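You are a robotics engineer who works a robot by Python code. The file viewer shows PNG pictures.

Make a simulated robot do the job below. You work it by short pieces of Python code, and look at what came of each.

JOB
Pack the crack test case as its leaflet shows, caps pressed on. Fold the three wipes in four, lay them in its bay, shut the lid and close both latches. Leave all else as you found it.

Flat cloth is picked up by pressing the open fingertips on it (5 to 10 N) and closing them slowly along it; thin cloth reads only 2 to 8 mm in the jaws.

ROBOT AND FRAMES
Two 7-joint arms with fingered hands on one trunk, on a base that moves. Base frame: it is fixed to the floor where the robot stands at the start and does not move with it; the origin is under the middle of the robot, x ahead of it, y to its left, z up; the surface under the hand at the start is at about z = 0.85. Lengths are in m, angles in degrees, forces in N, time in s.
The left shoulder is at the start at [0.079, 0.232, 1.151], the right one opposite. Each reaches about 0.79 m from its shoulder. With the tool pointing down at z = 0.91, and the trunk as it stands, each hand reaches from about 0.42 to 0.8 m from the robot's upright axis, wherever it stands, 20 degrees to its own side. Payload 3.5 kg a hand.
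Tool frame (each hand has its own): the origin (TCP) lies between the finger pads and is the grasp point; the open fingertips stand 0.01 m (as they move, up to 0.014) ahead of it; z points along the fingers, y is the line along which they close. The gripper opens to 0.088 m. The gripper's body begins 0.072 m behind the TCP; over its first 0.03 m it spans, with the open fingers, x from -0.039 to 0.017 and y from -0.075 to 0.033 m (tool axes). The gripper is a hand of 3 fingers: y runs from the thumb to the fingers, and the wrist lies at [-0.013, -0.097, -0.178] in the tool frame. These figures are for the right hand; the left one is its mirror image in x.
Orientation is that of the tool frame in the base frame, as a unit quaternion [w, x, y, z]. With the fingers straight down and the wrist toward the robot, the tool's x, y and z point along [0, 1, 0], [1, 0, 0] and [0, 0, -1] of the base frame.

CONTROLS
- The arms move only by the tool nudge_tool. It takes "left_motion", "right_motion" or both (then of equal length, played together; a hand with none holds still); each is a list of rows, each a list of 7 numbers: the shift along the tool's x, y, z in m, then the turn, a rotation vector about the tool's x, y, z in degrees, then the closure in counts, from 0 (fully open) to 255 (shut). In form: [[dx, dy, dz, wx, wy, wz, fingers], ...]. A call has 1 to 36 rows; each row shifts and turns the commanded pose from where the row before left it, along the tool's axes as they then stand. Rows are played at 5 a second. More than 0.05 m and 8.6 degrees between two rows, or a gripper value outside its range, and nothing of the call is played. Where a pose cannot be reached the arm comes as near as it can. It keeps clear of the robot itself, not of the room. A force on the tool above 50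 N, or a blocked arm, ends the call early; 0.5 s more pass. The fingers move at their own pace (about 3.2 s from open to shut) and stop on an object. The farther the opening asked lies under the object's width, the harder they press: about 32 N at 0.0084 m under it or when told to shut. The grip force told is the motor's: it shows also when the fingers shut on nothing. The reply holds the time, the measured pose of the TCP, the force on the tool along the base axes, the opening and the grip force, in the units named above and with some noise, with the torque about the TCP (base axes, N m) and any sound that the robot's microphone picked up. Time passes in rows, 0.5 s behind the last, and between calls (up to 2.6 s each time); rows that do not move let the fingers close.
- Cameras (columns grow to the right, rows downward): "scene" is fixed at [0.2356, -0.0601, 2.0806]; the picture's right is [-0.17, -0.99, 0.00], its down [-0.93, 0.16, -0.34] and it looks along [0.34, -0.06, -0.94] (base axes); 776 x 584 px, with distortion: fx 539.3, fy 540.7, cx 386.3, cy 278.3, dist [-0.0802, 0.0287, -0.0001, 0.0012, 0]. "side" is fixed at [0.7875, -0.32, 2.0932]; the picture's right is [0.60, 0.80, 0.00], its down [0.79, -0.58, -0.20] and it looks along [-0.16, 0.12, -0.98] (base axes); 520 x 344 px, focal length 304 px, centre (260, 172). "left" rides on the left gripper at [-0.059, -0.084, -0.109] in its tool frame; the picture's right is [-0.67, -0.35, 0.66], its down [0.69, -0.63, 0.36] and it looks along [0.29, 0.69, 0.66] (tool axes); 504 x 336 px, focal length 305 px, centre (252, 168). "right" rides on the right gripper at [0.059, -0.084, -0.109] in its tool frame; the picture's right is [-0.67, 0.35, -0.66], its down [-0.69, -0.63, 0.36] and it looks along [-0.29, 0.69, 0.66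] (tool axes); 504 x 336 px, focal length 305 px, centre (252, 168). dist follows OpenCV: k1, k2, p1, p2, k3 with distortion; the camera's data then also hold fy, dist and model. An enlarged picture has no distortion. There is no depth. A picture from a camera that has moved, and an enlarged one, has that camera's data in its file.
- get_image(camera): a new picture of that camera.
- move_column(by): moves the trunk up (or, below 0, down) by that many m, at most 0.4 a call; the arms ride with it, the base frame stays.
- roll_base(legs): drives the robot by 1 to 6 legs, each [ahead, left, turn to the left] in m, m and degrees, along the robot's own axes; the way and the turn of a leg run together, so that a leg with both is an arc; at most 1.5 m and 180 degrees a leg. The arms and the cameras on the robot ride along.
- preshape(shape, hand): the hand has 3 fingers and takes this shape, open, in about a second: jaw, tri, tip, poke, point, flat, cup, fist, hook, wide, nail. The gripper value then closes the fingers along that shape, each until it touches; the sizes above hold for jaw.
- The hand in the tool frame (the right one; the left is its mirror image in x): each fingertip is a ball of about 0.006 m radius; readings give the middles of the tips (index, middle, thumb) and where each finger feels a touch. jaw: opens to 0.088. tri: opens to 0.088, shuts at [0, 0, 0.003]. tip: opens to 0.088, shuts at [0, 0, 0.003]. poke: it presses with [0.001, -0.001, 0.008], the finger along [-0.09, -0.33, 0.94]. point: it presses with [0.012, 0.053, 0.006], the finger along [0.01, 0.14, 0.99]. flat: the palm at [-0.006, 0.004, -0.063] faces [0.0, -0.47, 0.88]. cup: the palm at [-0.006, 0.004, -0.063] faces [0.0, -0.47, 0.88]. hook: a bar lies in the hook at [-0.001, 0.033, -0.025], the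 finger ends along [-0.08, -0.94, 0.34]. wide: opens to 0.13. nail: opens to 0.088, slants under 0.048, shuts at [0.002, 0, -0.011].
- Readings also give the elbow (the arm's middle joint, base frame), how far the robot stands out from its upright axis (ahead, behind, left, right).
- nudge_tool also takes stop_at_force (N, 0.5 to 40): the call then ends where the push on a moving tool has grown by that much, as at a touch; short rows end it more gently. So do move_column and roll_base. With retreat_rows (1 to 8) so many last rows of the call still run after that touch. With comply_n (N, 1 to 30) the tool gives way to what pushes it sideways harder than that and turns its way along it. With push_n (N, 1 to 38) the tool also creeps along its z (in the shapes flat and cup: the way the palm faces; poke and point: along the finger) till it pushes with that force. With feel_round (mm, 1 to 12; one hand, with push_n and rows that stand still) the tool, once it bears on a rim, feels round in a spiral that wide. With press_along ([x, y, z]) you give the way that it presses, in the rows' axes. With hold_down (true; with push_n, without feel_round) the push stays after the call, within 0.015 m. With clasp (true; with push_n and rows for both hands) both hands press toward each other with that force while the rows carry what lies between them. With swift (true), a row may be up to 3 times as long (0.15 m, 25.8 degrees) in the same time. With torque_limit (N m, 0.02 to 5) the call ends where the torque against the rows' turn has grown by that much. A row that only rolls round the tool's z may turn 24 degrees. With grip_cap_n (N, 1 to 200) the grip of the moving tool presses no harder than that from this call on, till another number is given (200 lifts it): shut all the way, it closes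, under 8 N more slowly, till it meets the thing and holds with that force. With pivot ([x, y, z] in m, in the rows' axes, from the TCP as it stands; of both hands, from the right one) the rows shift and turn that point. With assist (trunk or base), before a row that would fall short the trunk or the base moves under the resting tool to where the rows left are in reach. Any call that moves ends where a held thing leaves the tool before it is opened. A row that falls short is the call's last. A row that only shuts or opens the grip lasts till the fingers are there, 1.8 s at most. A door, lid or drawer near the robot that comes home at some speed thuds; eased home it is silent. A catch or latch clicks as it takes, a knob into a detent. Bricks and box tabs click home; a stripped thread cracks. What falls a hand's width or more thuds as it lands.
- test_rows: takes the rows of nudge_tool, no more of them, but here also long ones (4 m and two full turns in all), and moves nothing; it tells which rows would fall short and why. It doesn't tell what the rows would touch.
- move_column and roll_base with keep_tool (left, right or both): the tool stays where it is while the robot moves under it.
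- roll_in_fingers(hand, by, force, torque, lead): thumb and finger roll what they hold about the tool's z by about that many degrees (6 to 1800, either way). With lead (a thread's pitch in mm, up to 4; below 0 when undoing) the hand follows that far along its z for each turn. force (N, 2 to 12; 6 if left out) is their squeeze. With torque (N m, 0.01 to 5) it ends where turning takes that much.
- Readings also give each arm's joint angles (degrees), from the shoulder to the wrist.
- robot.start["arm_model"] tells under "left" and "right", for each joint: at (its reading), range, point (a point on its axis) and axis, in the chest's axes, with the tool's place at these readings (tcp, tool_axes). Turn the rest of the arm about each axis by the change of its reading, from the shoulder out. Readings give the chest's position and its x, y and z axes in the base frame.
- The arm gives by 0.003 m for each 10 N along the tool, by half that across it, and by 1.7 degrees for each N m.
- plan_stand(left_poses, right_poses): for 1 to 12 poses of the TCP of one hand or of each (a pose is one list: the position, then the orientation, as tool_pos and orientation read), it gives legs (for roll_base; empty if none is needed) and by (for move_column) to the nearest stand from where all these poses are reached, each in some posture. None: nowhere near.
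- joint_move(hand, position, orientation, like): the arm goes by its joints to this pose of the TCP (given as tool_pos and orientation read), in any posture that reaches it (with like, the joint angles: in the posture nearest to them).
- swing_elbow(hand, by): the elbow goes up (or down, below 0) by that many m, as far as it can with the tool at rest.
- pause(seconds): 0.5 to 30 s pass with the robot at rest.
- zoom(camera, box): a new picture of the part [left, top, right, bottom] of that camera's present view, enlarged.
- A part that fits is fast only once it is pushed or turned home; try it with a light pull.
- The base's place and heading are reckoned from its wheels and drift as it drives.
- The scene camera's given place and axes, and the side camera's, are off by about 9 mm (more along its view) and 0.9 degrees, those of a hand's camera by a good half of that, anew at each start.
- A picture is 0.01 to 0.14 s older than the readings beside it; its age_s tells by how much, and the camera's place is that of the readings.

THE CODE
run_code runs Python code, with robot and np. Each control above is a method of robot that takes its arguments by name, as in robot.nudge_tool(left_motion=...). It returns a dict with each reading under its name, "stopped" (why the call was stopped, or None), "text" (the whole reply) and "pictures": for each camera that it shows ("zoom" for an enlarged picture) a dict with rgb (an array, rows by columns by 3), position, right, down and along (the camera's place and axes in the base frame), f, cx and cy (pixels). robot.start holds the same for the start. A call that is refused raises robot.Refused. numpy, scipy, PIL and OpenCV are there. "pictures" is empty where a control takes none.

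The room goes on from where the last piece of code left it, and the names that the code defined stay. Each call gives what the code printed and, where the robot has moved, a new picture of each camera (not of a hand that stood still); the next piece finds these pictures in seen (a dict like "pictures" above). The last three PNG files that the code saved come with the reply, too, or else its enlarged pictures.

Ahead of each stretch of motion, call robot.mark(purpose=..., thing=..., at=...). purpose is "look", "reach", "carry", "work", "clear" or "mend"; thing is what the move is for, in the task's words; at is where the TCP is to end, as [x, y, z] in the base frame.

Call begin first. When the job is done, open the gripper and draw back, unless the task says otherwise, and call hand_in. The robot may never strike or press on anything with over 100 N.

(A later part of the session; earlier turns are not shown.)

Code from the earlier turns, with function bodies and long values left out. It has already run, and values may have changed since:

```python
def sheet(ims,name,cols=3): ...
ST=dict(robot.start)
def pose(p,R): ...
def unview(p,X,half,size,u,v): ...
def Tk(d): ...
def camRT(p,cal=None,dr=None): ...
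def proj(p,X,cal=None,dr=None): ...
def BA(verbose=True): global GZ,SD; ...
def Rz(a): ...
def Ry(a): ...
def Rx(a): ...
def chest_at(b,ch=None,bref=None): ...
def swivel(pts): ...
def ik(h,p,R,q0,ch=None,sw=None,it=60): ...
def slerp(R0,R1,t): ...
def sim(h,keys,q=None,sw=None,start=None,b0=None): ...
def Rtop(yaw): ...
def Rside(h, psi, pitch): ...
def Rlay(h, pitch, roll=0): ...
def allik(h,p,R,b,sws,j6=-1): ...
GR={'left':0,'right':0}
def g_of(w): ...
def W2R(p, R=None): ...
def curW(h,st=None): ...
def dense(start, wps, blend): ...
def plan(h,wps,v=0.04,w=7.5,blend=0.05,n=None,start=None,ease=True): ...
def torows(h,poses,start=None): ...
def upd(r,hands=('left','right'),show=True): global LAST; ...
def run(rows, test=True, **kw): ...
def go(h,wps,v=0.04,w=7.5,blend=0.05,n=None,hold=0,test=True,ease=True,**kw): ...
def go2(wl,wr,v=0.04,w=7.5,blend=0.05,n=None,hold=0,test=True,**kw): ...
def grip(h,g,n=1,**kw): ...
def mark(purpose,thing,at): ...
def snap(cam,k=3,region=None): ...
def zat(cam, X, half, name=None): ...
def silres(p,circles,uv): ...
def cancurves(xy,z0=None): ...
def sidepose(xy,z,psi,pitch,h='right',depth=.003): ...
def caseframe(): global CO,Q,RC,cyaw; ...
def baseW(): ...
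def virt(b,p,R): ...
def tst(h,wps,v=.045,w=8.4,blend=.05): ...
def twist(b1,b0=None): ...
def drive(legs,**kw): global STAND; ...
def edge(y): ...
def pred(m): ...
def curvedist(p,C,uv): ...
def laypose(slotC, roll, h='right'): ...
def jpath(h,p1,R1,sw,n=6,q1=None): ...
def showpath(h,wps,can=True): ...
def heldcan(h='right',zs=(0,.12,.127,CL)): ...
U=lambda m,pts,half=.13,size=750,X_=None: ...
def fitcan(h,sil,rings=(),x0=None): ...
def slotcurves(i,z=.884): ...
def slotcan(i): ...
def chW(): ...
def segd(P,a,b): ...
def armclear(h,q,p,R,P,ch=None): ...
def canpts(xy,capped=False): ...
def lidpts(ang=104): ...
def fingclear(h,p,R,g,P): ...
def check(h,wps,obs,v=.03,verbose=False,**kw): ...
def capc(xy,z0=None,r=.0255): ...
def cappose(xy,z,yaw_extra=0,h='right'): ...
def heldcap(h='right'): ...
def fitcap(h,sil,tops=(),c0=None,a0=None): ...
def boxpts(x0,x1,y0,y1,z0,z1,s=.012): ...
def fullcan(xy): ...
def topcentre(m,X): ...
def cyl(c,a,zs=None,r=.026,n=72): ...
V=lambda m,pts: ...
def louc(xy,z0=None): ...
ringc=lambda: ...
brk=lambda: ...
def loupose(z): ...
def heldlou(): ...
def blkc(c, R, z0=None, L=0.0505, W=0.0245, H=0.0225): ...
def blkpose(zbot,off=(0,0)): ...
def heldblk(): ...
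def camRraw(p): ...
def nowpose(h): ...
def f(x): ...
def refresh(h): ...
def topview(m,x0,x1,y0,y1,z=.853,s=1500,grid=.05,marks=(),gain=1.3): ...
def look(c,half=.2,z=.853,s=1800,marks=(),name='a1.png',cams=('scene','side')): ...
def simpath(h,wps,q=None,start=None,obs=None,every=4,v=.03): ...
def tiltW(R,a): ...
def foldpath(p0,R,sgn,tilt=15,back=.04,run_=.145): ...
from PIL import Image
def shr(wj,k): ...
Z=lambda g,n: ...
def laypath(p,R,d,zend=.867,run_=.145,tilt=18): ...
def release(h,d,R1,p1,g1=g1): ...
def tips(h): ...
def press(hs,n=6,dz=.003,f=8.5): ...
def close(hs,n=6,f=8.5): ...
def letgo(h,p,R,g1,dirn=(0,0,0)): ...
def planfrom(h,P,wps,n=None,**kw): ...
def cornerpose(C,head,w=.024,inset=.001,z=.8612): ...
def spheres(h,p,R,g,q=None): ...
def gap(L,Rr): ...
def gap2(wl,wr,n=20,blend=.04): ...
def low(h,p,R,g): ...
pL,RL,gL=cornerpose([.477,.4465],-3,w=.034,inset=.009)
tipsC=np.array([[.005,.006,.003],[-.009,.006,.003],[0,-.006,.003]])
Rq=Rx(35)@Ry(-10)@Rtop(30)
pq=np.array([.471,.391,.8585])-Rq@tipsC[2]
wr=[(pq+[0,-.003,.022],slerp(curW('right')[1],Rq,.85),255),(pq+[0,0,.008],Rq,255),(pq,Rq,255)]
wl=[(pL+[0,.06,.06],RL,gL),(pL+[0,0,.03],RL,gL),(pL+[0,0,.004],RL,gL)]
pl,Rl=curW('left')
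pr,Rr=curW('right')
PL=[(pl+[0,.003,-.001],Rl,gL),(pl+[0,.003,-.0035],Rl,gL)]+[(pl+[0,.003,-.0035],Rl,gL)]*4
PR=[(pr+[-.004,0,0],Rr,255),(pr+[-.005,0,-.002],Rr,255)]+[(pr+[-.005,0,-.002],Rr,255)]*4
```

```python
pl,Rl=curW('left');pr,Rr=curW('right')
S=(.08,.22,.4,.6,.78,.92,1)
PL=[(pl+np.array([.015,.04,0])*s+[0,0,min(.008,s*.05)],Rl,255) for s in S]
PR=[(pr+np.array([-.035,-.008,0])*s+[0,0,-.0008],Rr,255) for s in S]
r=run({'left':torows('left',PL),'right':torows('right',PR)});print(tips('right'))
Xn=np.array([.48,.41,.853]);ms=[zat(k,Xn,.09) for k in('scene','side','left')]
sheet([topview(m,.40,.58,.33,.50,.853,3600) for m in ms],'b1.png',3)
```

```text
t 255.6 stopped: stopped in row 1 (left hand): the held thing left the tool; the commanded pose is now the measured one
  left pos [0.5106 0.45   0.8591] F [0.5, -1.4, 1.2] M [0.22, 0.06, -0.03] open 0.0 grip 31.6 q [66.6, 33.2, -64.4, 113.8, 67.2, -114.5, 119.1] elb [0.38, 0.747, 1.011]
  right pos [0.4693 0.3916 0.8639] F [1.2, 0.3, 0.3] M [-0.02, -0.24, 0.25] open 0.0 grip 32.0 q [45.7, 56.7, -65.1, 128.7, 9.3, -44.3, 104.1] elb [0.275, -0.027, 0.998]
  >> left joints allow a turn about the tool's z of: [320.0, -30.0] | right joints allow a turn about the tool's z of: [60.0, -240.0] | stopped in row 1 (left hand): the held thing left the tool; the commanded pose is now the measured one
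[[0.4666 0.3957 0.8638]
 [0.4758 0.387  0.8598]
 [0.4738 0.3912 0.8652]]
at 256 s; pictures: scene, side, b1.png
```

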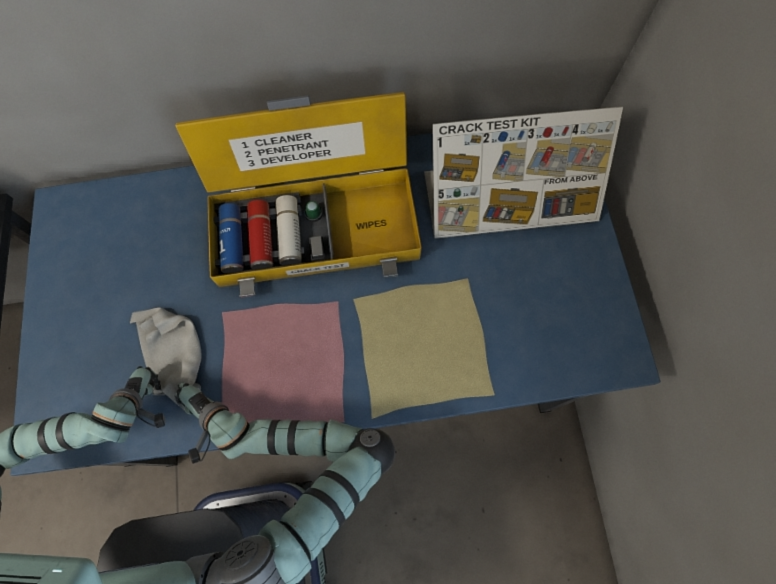

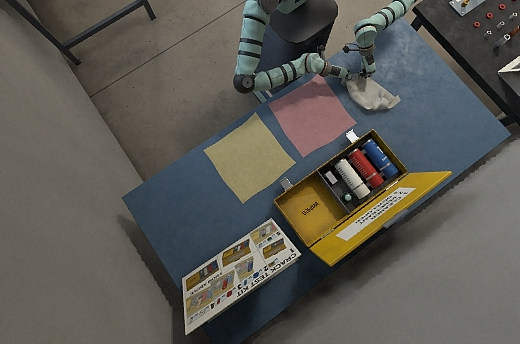

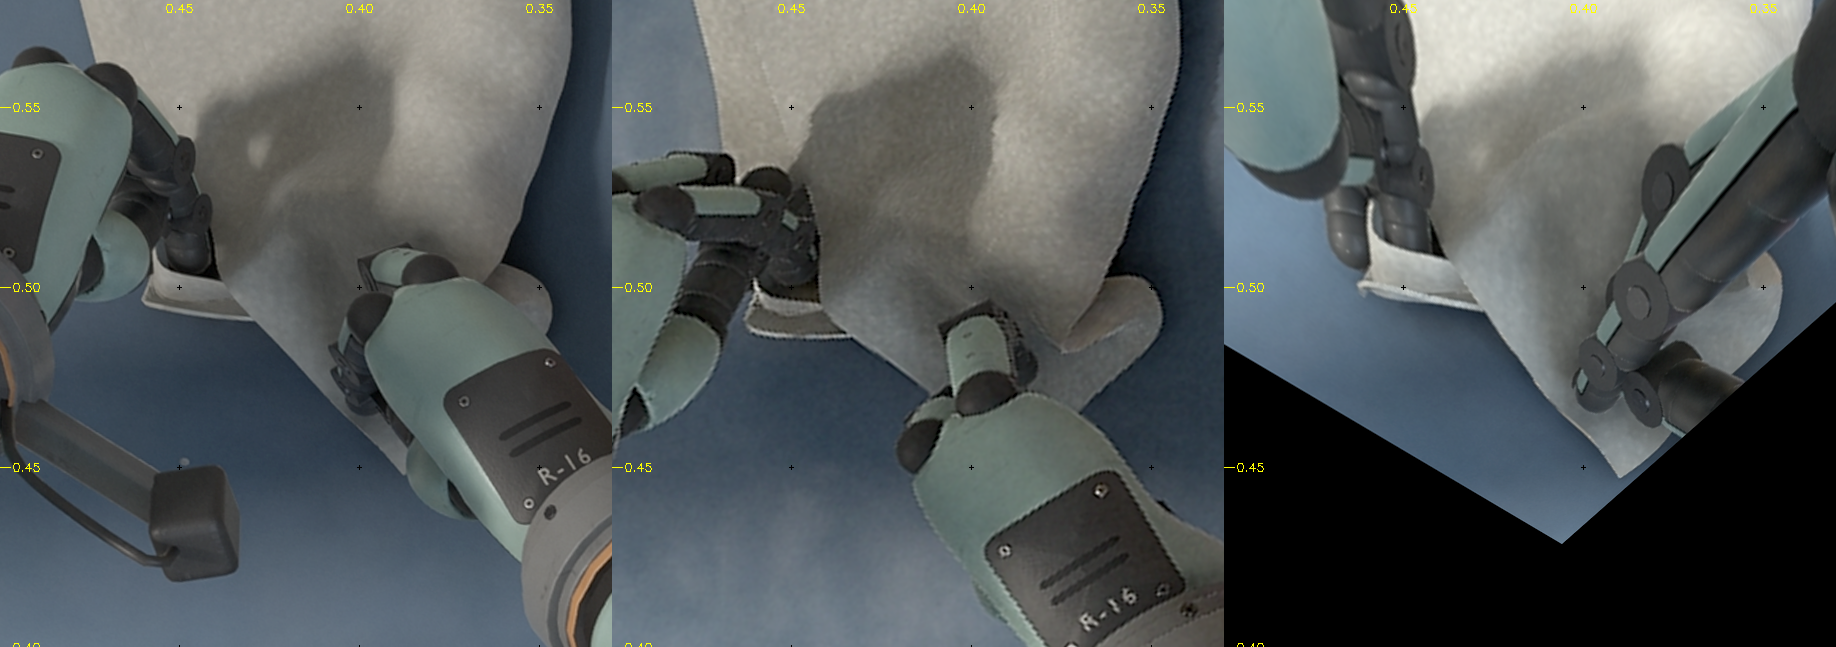

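```python
pl,Rl=curW('left');pr,Rr=curW('right');print(tips('left'))
S=(0,0,.06,.18,.33,.5,.67,.82,.94,1)
PL=[(pl+np.array([.012,.05,0])*s+[0,0,-.0015],Rl,255) for s in S]
PR=[(pr+np.array([-.05,-.006,0])*s+[0,0,-.0015],Rr,255) for s in S]
r=run({'left':torows('left',PL),'right':torows('right',PR)},push_n=7);print(tips('right'),tips('left'))
Xn=np.array([.48,.42,.853]);ms=[zat(k,Xn,.11) for k in('scene','side','left')]
sheet([topview(m,.37,.60,.31,.53,.853,2900) for m in ms],'b1.png',3)
```

```text
[[0.5051 0.446  0.8601]
 [0.5041 0.4585 0.8625]
 [0.5277 0.4509 0.8668]]
t 260.2 stopped: None
  left pos [0.5219 0.4997 0.8554] F [-1.4, -2.7, 7.2] M [0.26, -0.15, 0.08] open 0.0 grip 32.4 q [63.1, 41.7, -62.1, 116.5, 64.6, -106.8, 111.5] elb [0.363, 0.792, 1.016]
  right pos [0.4214 0.3886 0.8629] F [6.0, -0.9, 14.5] M [-0.01, -0.36, 0.28] open 0.0 grip 31.9 q [38.0, 57.2, -64.1, 136.5, 4.9, -49.7, 104.2] elb [0.245, -0.036, 0.98]
  >> right_touch: [-, [-0.0086, 0.0027, 0.0051], -] | left joints allow a turn about the tool's z of: [310.0, -40.0] | right joints allow a turn about the tool's z of: [80.0, -280.0]
[[0.4187 0.3927 0.8628]
 [0.4296 0.3845 0.8592]
 [0.4258 0.3883 0.8642]] [[0.5165 0.4958 0.858 ]
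 [0.5154 0.5081 0.8588]
 [0.5391 0.5006 0.8631]]
at 260 s; pictures: scene, right, left, side, b1.png
```

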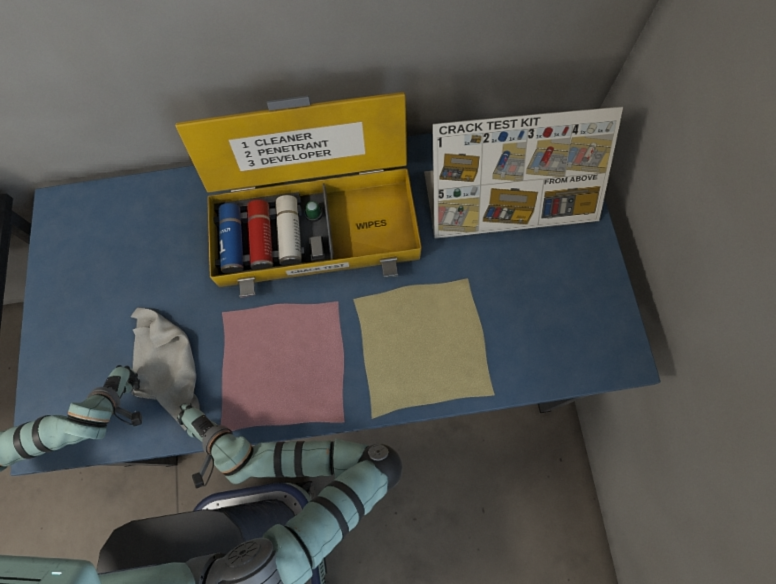

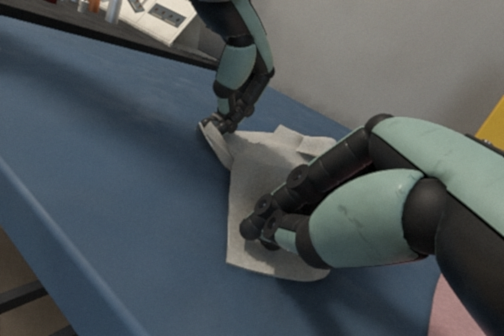

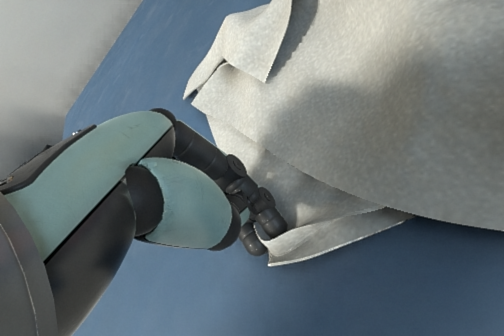

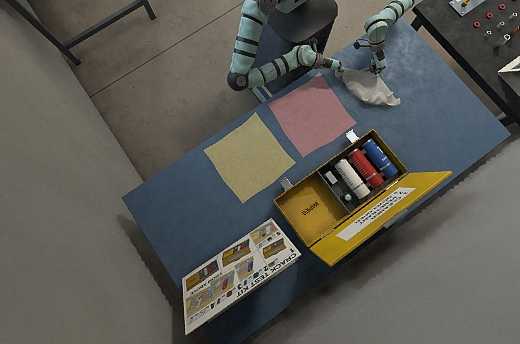

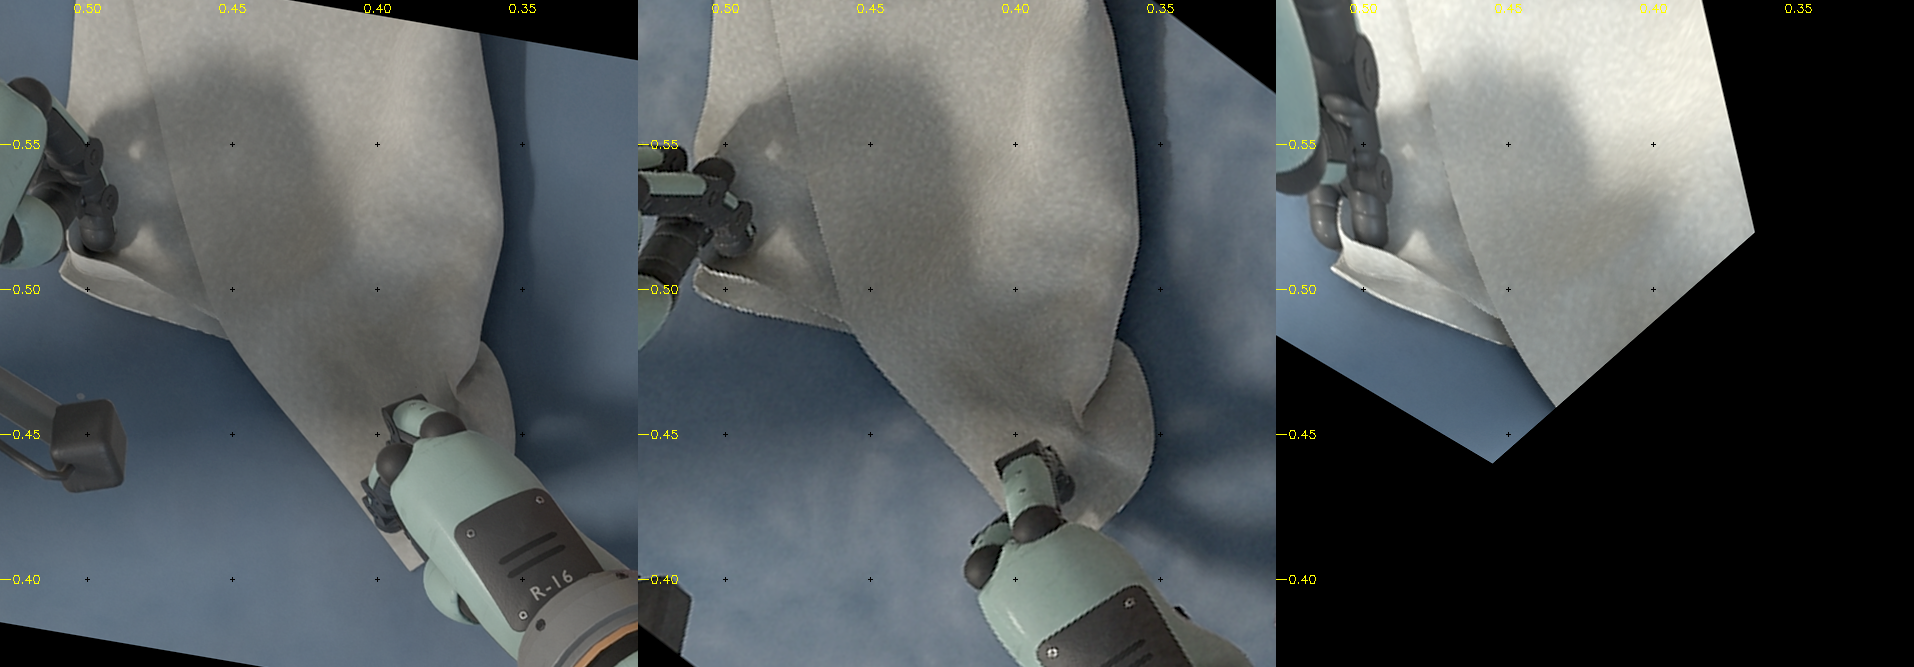

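```python
pr,Rr=curW('right')
pC,RC,gC=cornerpose([.403,.388],4,w=.034,inset=.012)
w_=[(pr+[0,-.003,.012],Rr,255),(pC+[-.005,0,.032],slerp(Rr,RC,.6),200),(pC+[0,0,.025],RC,gC),(pC+[0,0,.004],RC,gC)]
simpath('right',w_);print(gap((*curW('left'),255),(pC,RC,gC)))
r=go('right',w_,blend=.012,hold=1,grip_cap_n=16)
print(tips('right'))
Xn=np.array([.45,.40,.853]);ms=[zat(k,Xn,.08) for k in('side','right')]
sheet([topview(m,.37,.53,.32,.48,.853,4000) for m in ms],'b1.png',2)
```

```text
r [0.43  0.389 0.889] [ 52.  49. -63. 140.  41. -91. 112.] e0.000 elb [0.31 0.01 1.  ] sw -71
r [0.437 0.39  0.887] [  64.   37.  -64.  131.   75. -129.  133.] e0.000 elb [0.37 0.08 1.01] sw -69
r [0.438 0.39  0.865] [  62.   35.  -66.  129.   73. -128.  133.] e0.000 elb [0.36 0.09 1.  ] sw -68
(0.018, 'cam', 'palm')
t 262.4 stopped: None
  right pos [0.4366 0.3912 0.8615] F [-1.9, 1.9, 5.8] M [-0.14, -0.3, -0.1] open 0.0338 grip 0.1 q [61.8, 34.7, -66.0, 129.1, 73.0, -129.9, 134.1] elb [0.358, 0.086, 0.993]
  >> right joints allow a turn about the tool's z of: [20.0, -210.0]
[[0.4595 0.397  0.8583]
 [0.4605 0.3825 0.8585]
 [0.4134 0.3895 0.86  ]]
at 262 s; pictures: scene, right, side, b1.png
```

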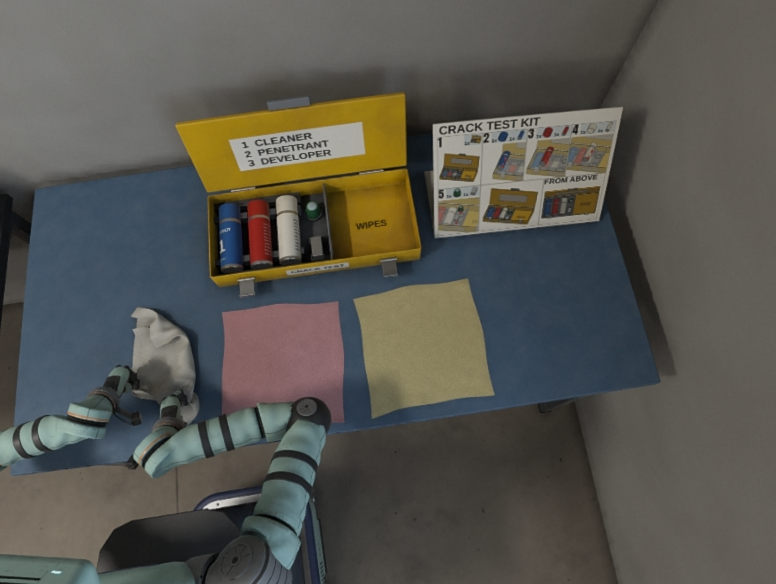

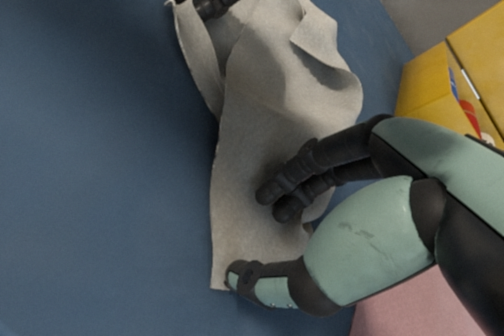

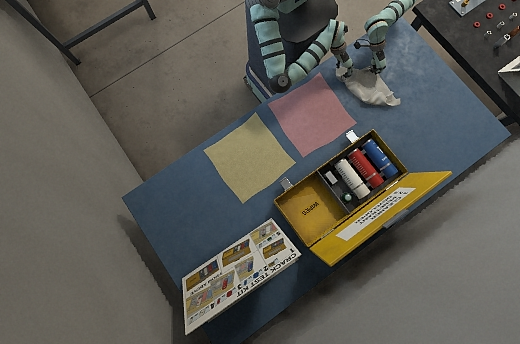

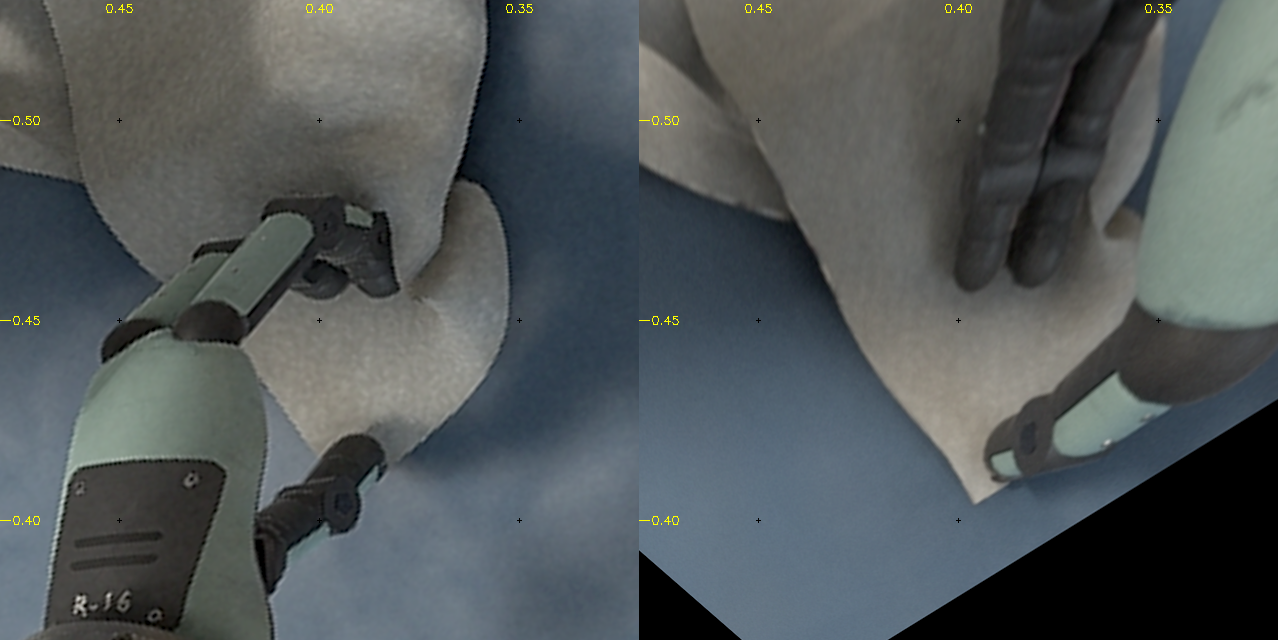

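```python
r=press(['right'],n=3,dz=.0005,f=8.5)
r=close(['right'],n=5,f=8.5)
a=zat('right',[.44,.39,.86],.05,'b1.png')
```

```text
t 263.5 stopped: None
  right pos [0.4366 0.3914 0.8619] F [-2.8, 0.4, 10.7] M [-0.09, -0.43, -0.05] open 0.0317 grip 0.1 q [61.9, 34.6, -65.8, 128.9, 73.3, -129.8, 134.0] elb [0.358, 0.086, 0.993]
  >> right joints allow a turn about the tool's z of: [20.0, -210.0]
['left_mean force: [0.36, -1.53, 6.91]', 'right_mean force: [-2.1, 0.35, 9.79]']
t 266.2 stopped: None
  right pos [0.4365 0.3913 0.8593] F [-0.7, 0.1, 8.4] M [0.0, -0.05, -0.04] open 0.0088 grip 15.9 q [61.5, 34.7, -66.0, 128.9, 72.4, -129.1, 133.4] elb [0.357, 0.085, 0.992]
  >> right joints allow a turn about the tool's z of: [20.0, -210.0]
['left_mean force: [0.16, -1.7, 6.8]', 'left_fingertips: [[-0.0041, -0.0052, -0.0026], [0.0081, -0.0069, -0.0034], [0.0018, 0.0171, -0.0077]]', 'right_mean force: [-0.96, 1.13, 7.35]', 'right_fingertips: [[0.0046, 0.0054, 0.0008], [-0.0094, 0.0069, 0.0009], [-0.0008, 0.0023, -0.0016]]']
at 266 s; pictures: scene, right, side, b1.png
```

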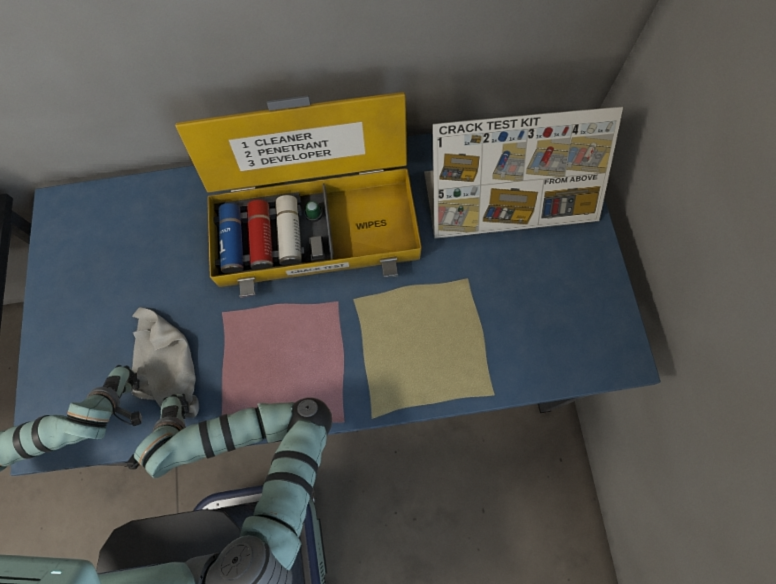

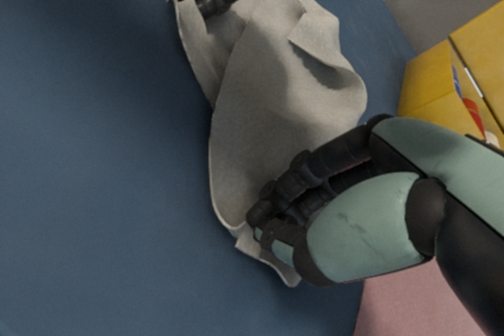

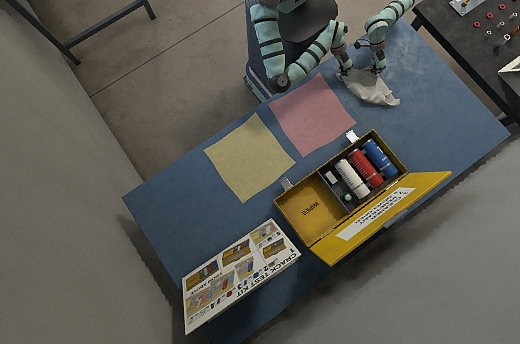

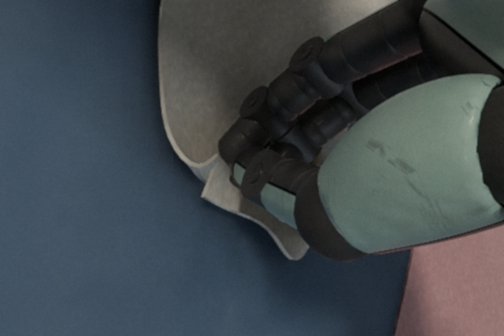

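```python
pr,Rr=curW('right')
w_=[(pr+[0,0,.03],Rr),([.43,.355,.985],Rtop(45))]
r=go('right',w_,v=.02,blend=.02);print(ST['right_fingertips'])
ms=look((0.54,0.44),0.17,s=2400,name='b1.png')
```

```text
t 268.0 stopped: stopped in row 4 (right hand): the held thing left the tool; the commanded pose is now the measured one
  right pos [0.4358 0.3856 0.9022] F [-0.6, 0.0, 0.9] M [0.19, -0.04, 0.05] open 0.0 grip 15.7 q [65.6, 38.2, -61.0, 133.3, 80.9, -129.0, 128.3] elb [0.367, 0.074, 1.019]
  >> right joints allow a turn about the tool's z of: [20.0, -180.0] | stopped in row 4 (right hand): the held thing left the tool; the commanded pose is now the measured one
[[0.0035, 0.0039, 0.003], [-0.0091, 0.0026, 0.0025], [-0.0028, -0.0005, 0.0012]]
at 268 s; pictures: scene, right, side, b1.png
```

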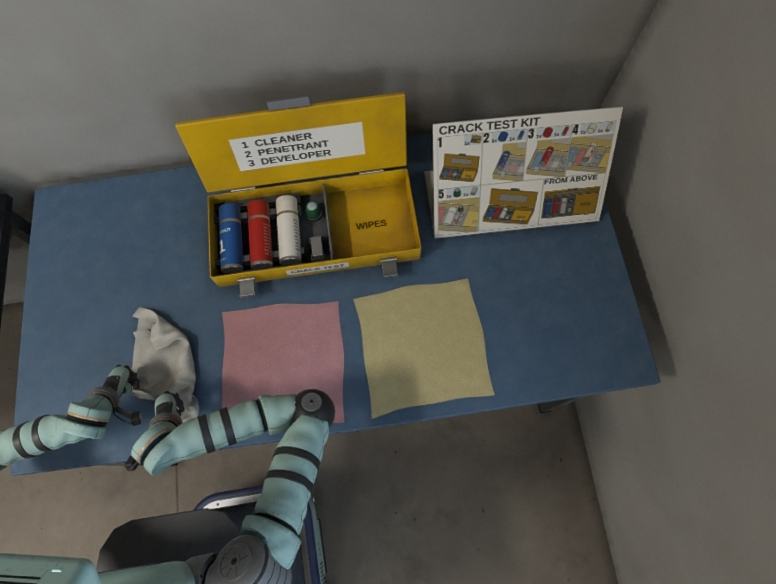

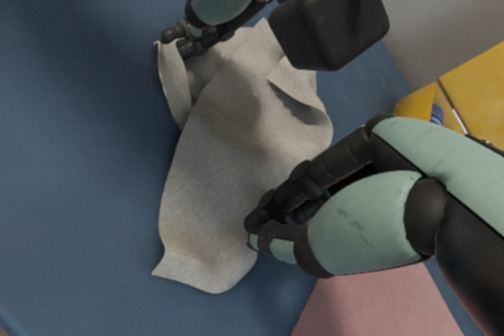

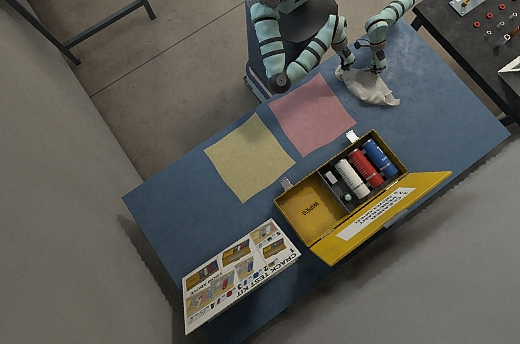

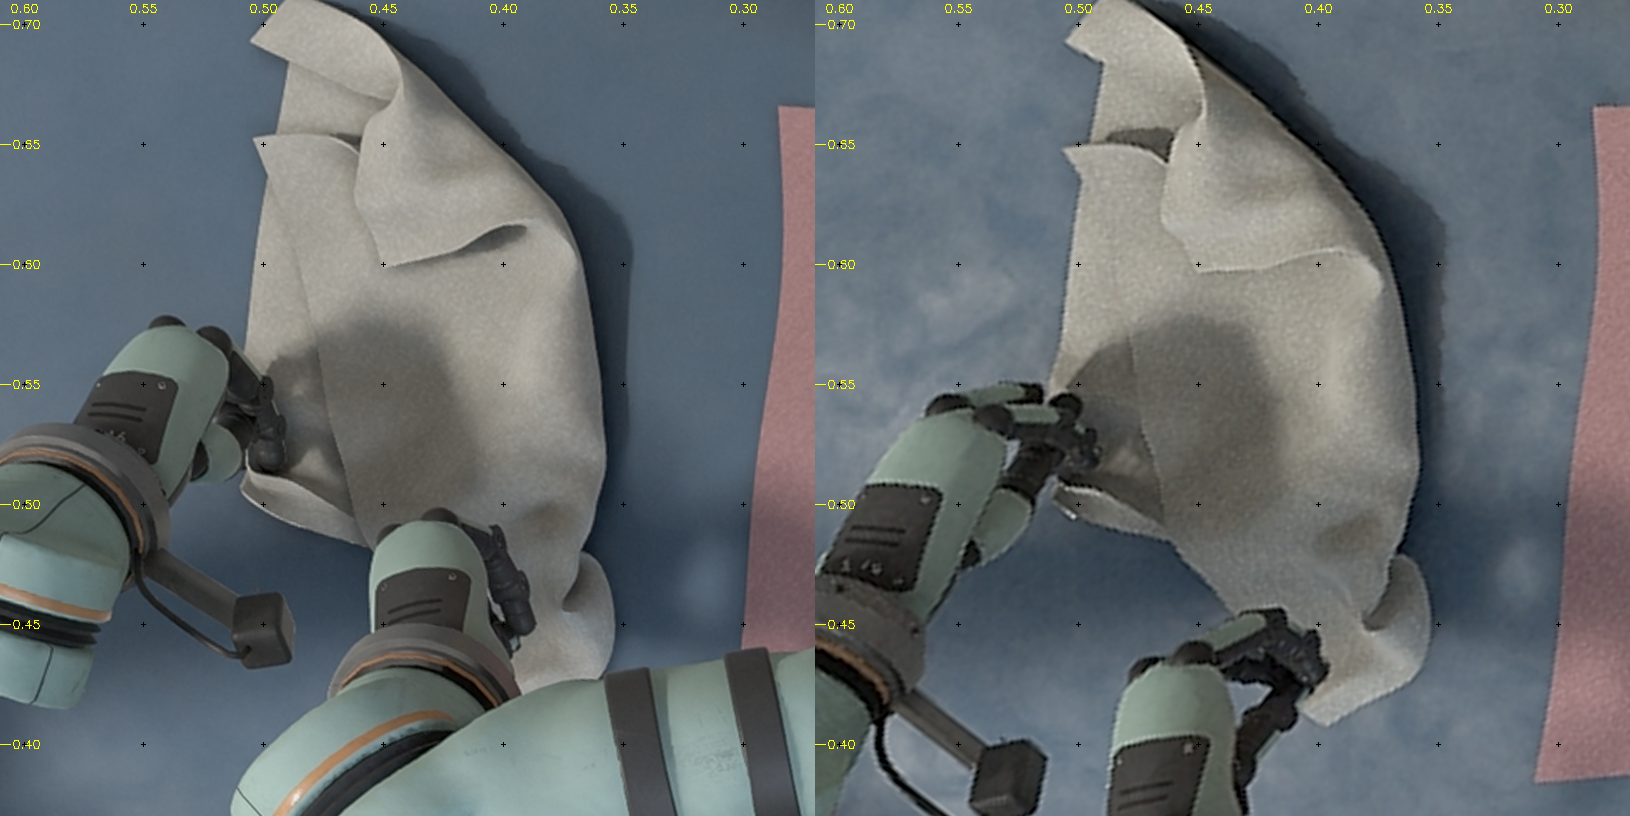

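```python
def cornerpose(C,head,w=.055,inset=.008,z=.8612,lean=2.5):
    d=Rz(head)@[1,0,0];return np.array([C[0],C[1],z])+d*(inset+(w+.012)/2),Rz(head)@Ry(-lean)@Rtop(0),g_of(w)
pr,Rr=curW('right');GR['right']=255
pC,RC,gC=cornerpose([.408,.395],6,inset=.009)
w_=[(pC+[-.003,0,.036],RC,gC+25),(pC+[0,0,.02],RC,gC),(pC+[0,0,.005],RC,gC)]
print(gap((*curW('left'),255),(pC,RC,gC)),gap((*curW('left'),255),(pC+[0,0,.036],RC,gC)))
r=go('right',w_,blend=.012,hold=1,grip_cap_n=200)
r=press(['right'],n=5,dz=.003,f=8.5);print(tips('right'))
a=zat('right',pC,.05,'b1.png')
r=close(['right'],n=11,f=8.5)
a=zat('right',pC,.05,'b2.png')
```

```text
(0.011, 'cam', 'palm') (0.007, 'cam', 'palm')
t 271.1 stopped: None
  right pos [0.4501 0.3993 0.8658] F [-1.8, -0.6, 2.2] M [0.13, -0.07, -0.1] open 0.0538 grip 0.0 q [62.4, 34.2, -65.8, 127.7, 68.5, -126.3, 129.0] elb [0.36, 0.089, 0.994]
  >> right joints allow a turn about the tool's z of: [20.0, -210.0]
t 272.5 stopped: None
  right pos [0.4502 0.3999 0.8628] F [-0.8, -1.0, 9.0] M [0.07, -0.03, -0.09] open 0.0564 grip 0.1 q [62.0, 34.0, -66.1, 127.3, 67.5, -125.6, 128.5] elb [0.359, 0.089, 0.992]
  >> right joints allow a turn about the tool's z of: [20.0, -210.0]
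['left_mean force: [0.93, -0.37, 3.08]', 'right_mean force: [-0.92, -0.9, 7.28]']
[[0.4843 0.4071 0.8595]
 [0.4846 0.3946 0.8615]
 [0.4163 0.3959 0.8587]]
t 277.8 stopped: None
  right pos [0.4509 0.3994 0.8616] F [-0.5, -1.8, 10.8] M [0.19, -0.35, 0.12] open 0.0065 grip 32.2 q [61.7, 34.1, -66.2, 127.2, 66.5, -125.1, 128.1] elb [0.358, 0.088, 0.991]
  >> right joints allow a turn about the tool's z of: [20.0, -210.0]
['left_mean force: [0.8, -0.58, 2.97]', 'left_fingertips: [[-0.0034, -0.0047, -0.0021], [0.0081, -0.0069, -0.0034], [0.0018, 0.0171, -0.0077]]', 'right_mean force: [-0.6, -0.4, 7.7]', 'right_fingertips: [[0.0044, 0.0088, 0.0033], [-0.0092, 0.0076, 0.0017], [0.0006, 0.0009, -0.0016]]']
at 278 s; pictures: scene, right, side, b1.png, b2.png
```

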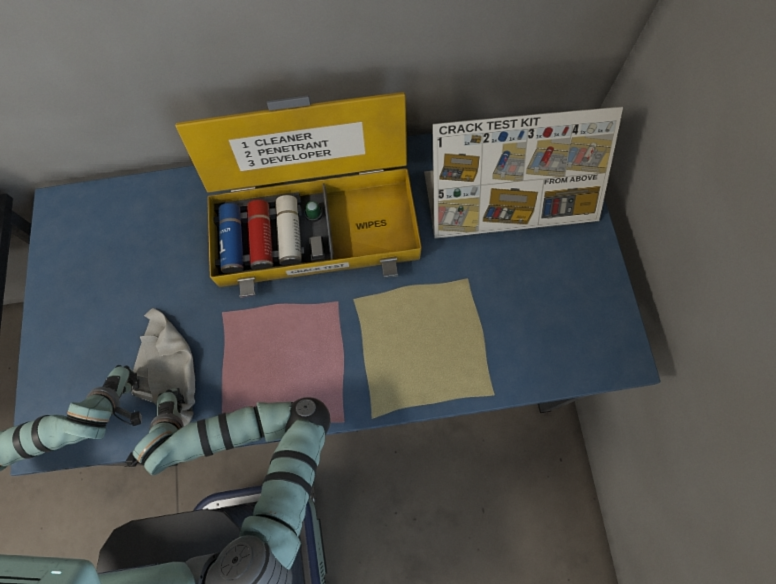

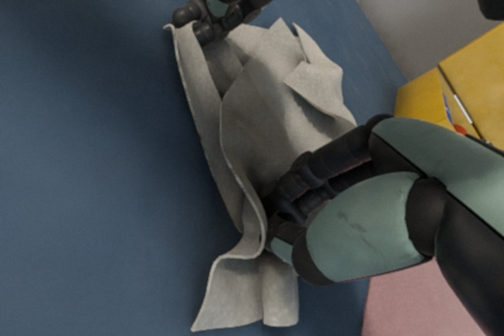

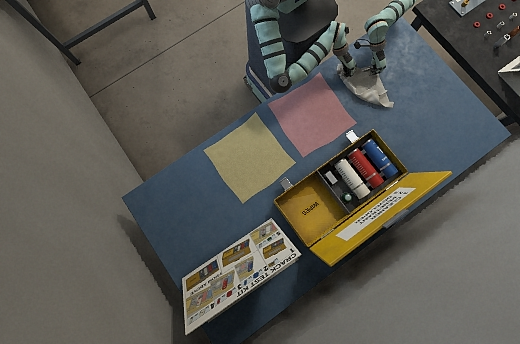

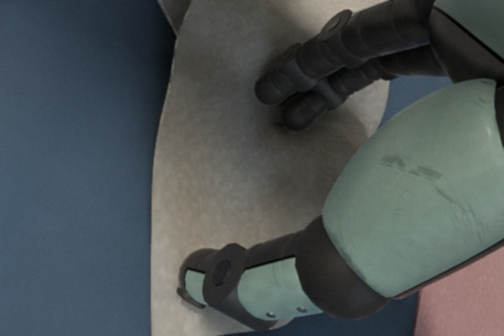

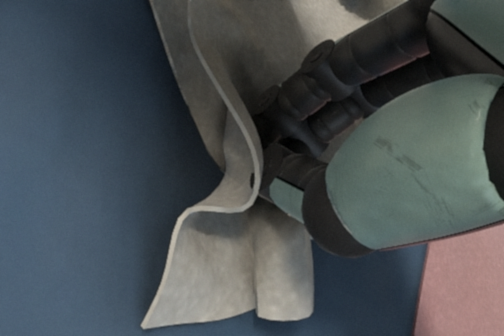

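```python
pr,Rr=curW('right')
P=[(pr+[0,0,z],Rr,255) for z in(.003,.008,.015,.024,.034,.044)]
r=run({'right':torows('right',P)});print(ST['right_fingertips'])
a=zat('right',pr+[0,0,.02],.06,'b1.png')
ms=look((0.54,0.44),0.17,s=2400,name='b2.png')
```

```text
t 279.6 stopped: None
  right pos [0.4505 0.3997 0.9025] F [-2.0, -0.1, 1.3] M [0.07, -0.21, -0.24] open 0.0055 grip 31.9 q [66.7, 34.6, -62.5, 129.9, 78.4, -132.5, 133.7] elb [0.373, 0.093, 1.016]
  >> right joints allow a turn about the tool's z of: [20.0, -220.0]
[[0.0053, 0.0087, 0.0036], [-0.009, 0.0072, 0.002], [0.0006, 0.0009, -0.0016]]
at 280 s; pictures: scene, right, side, b1.png, b2.png
```

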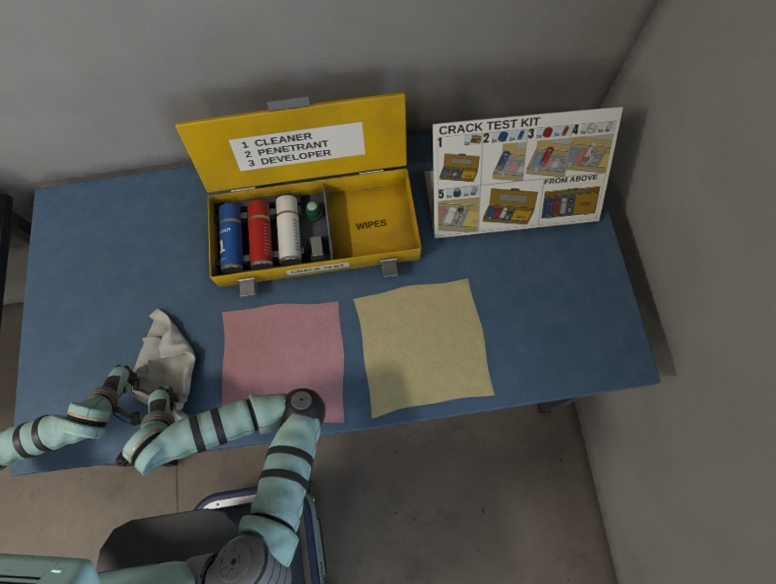

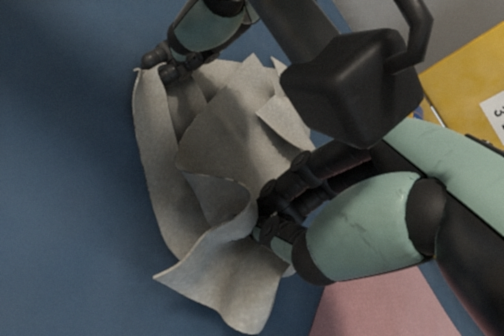

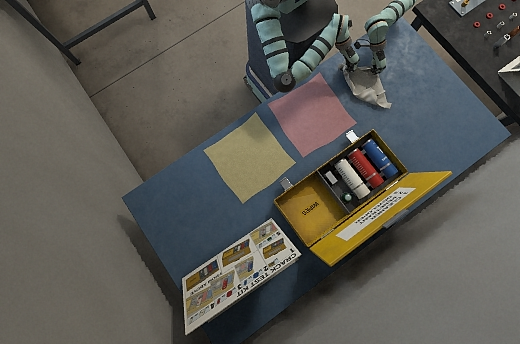

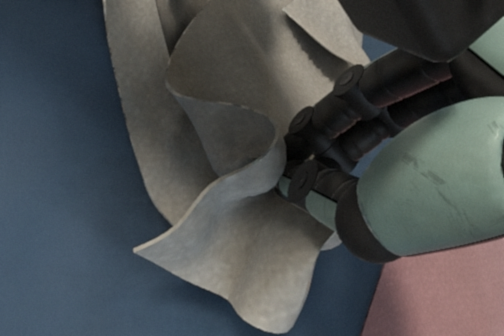

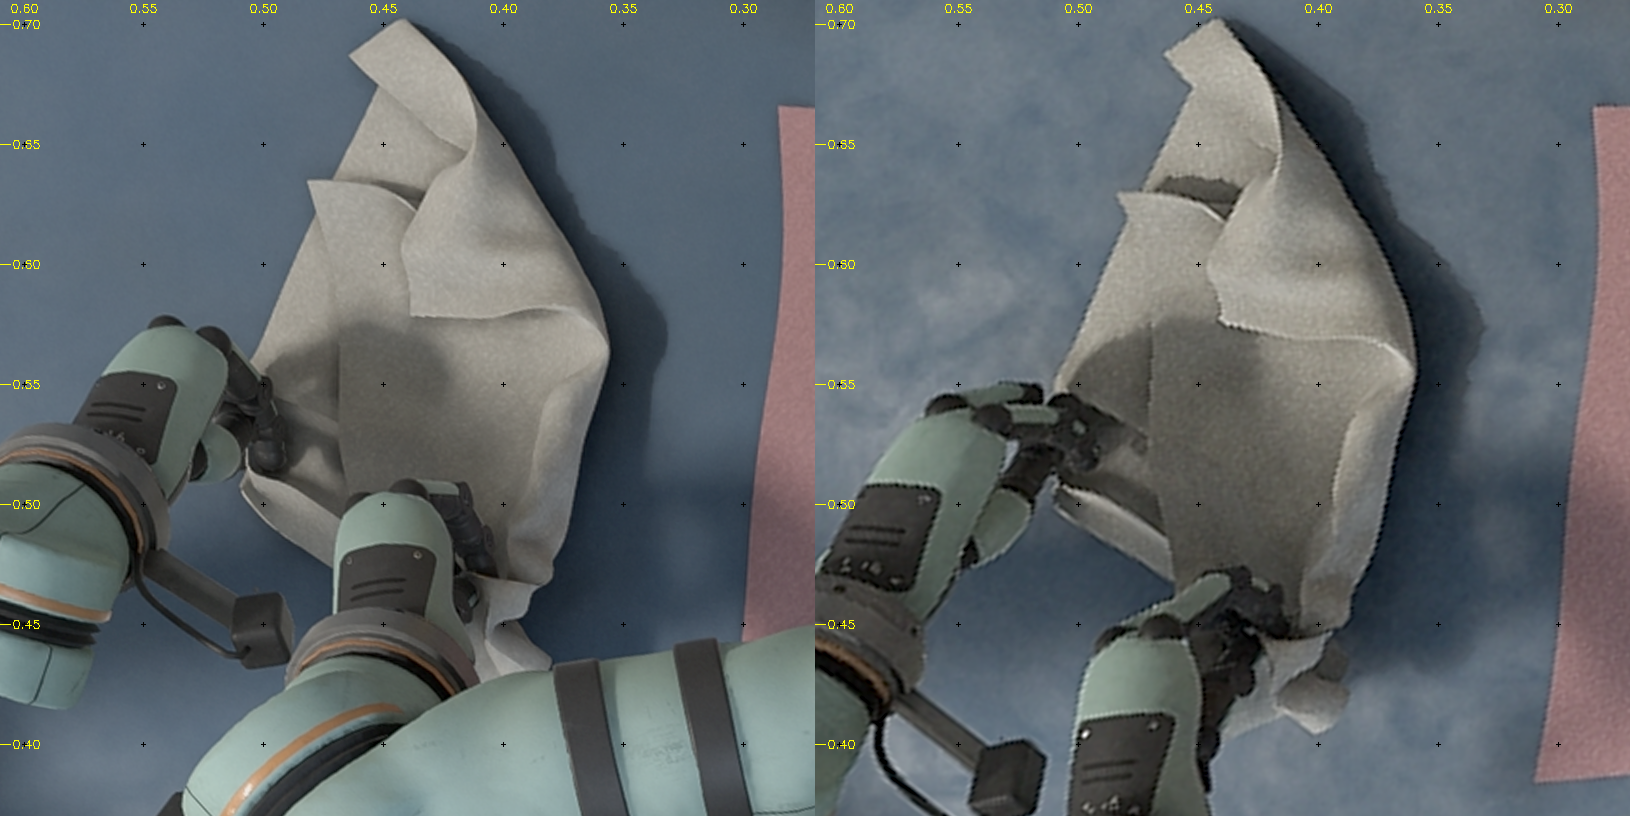

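```python
pr,Rr=curW('right')
w_=[([.44,.375,.95],Rtop(28)),([.435,.36,.975],Rtop(45))]
r=go('right',w_,v=.02,blend=.02);print(ST['right_fingertips'])
ms=look((0.54,0.44),0.17,s=2400,name='b1.png')
m=snap('left',2);Image.fromarray(m['rgb']).save('b2.png')
```

```text
t 281.5 stopped: None
  right pos [0.4352 0.3607 0.9744] F [1.5, 3.2, -1.9] M [0.12, 0.01, 0.04] open 0.0023 grip 32.0 q [61.4, 49.5, -39.2, 135.8, 92.5, -103.7, 72.8] elb [0.341, 0.015, 1.041]
  >> right joints allow a turn about the tool's z of: [60.0, -110.0]
[[0.0056, 0.0076, 0.0028], [-0.012, 0.0087, 0.0034], [-0.002, 0.003, -0.0007]]
at 282 s; pictures: scene, right, side, b1.png, b2.png
```

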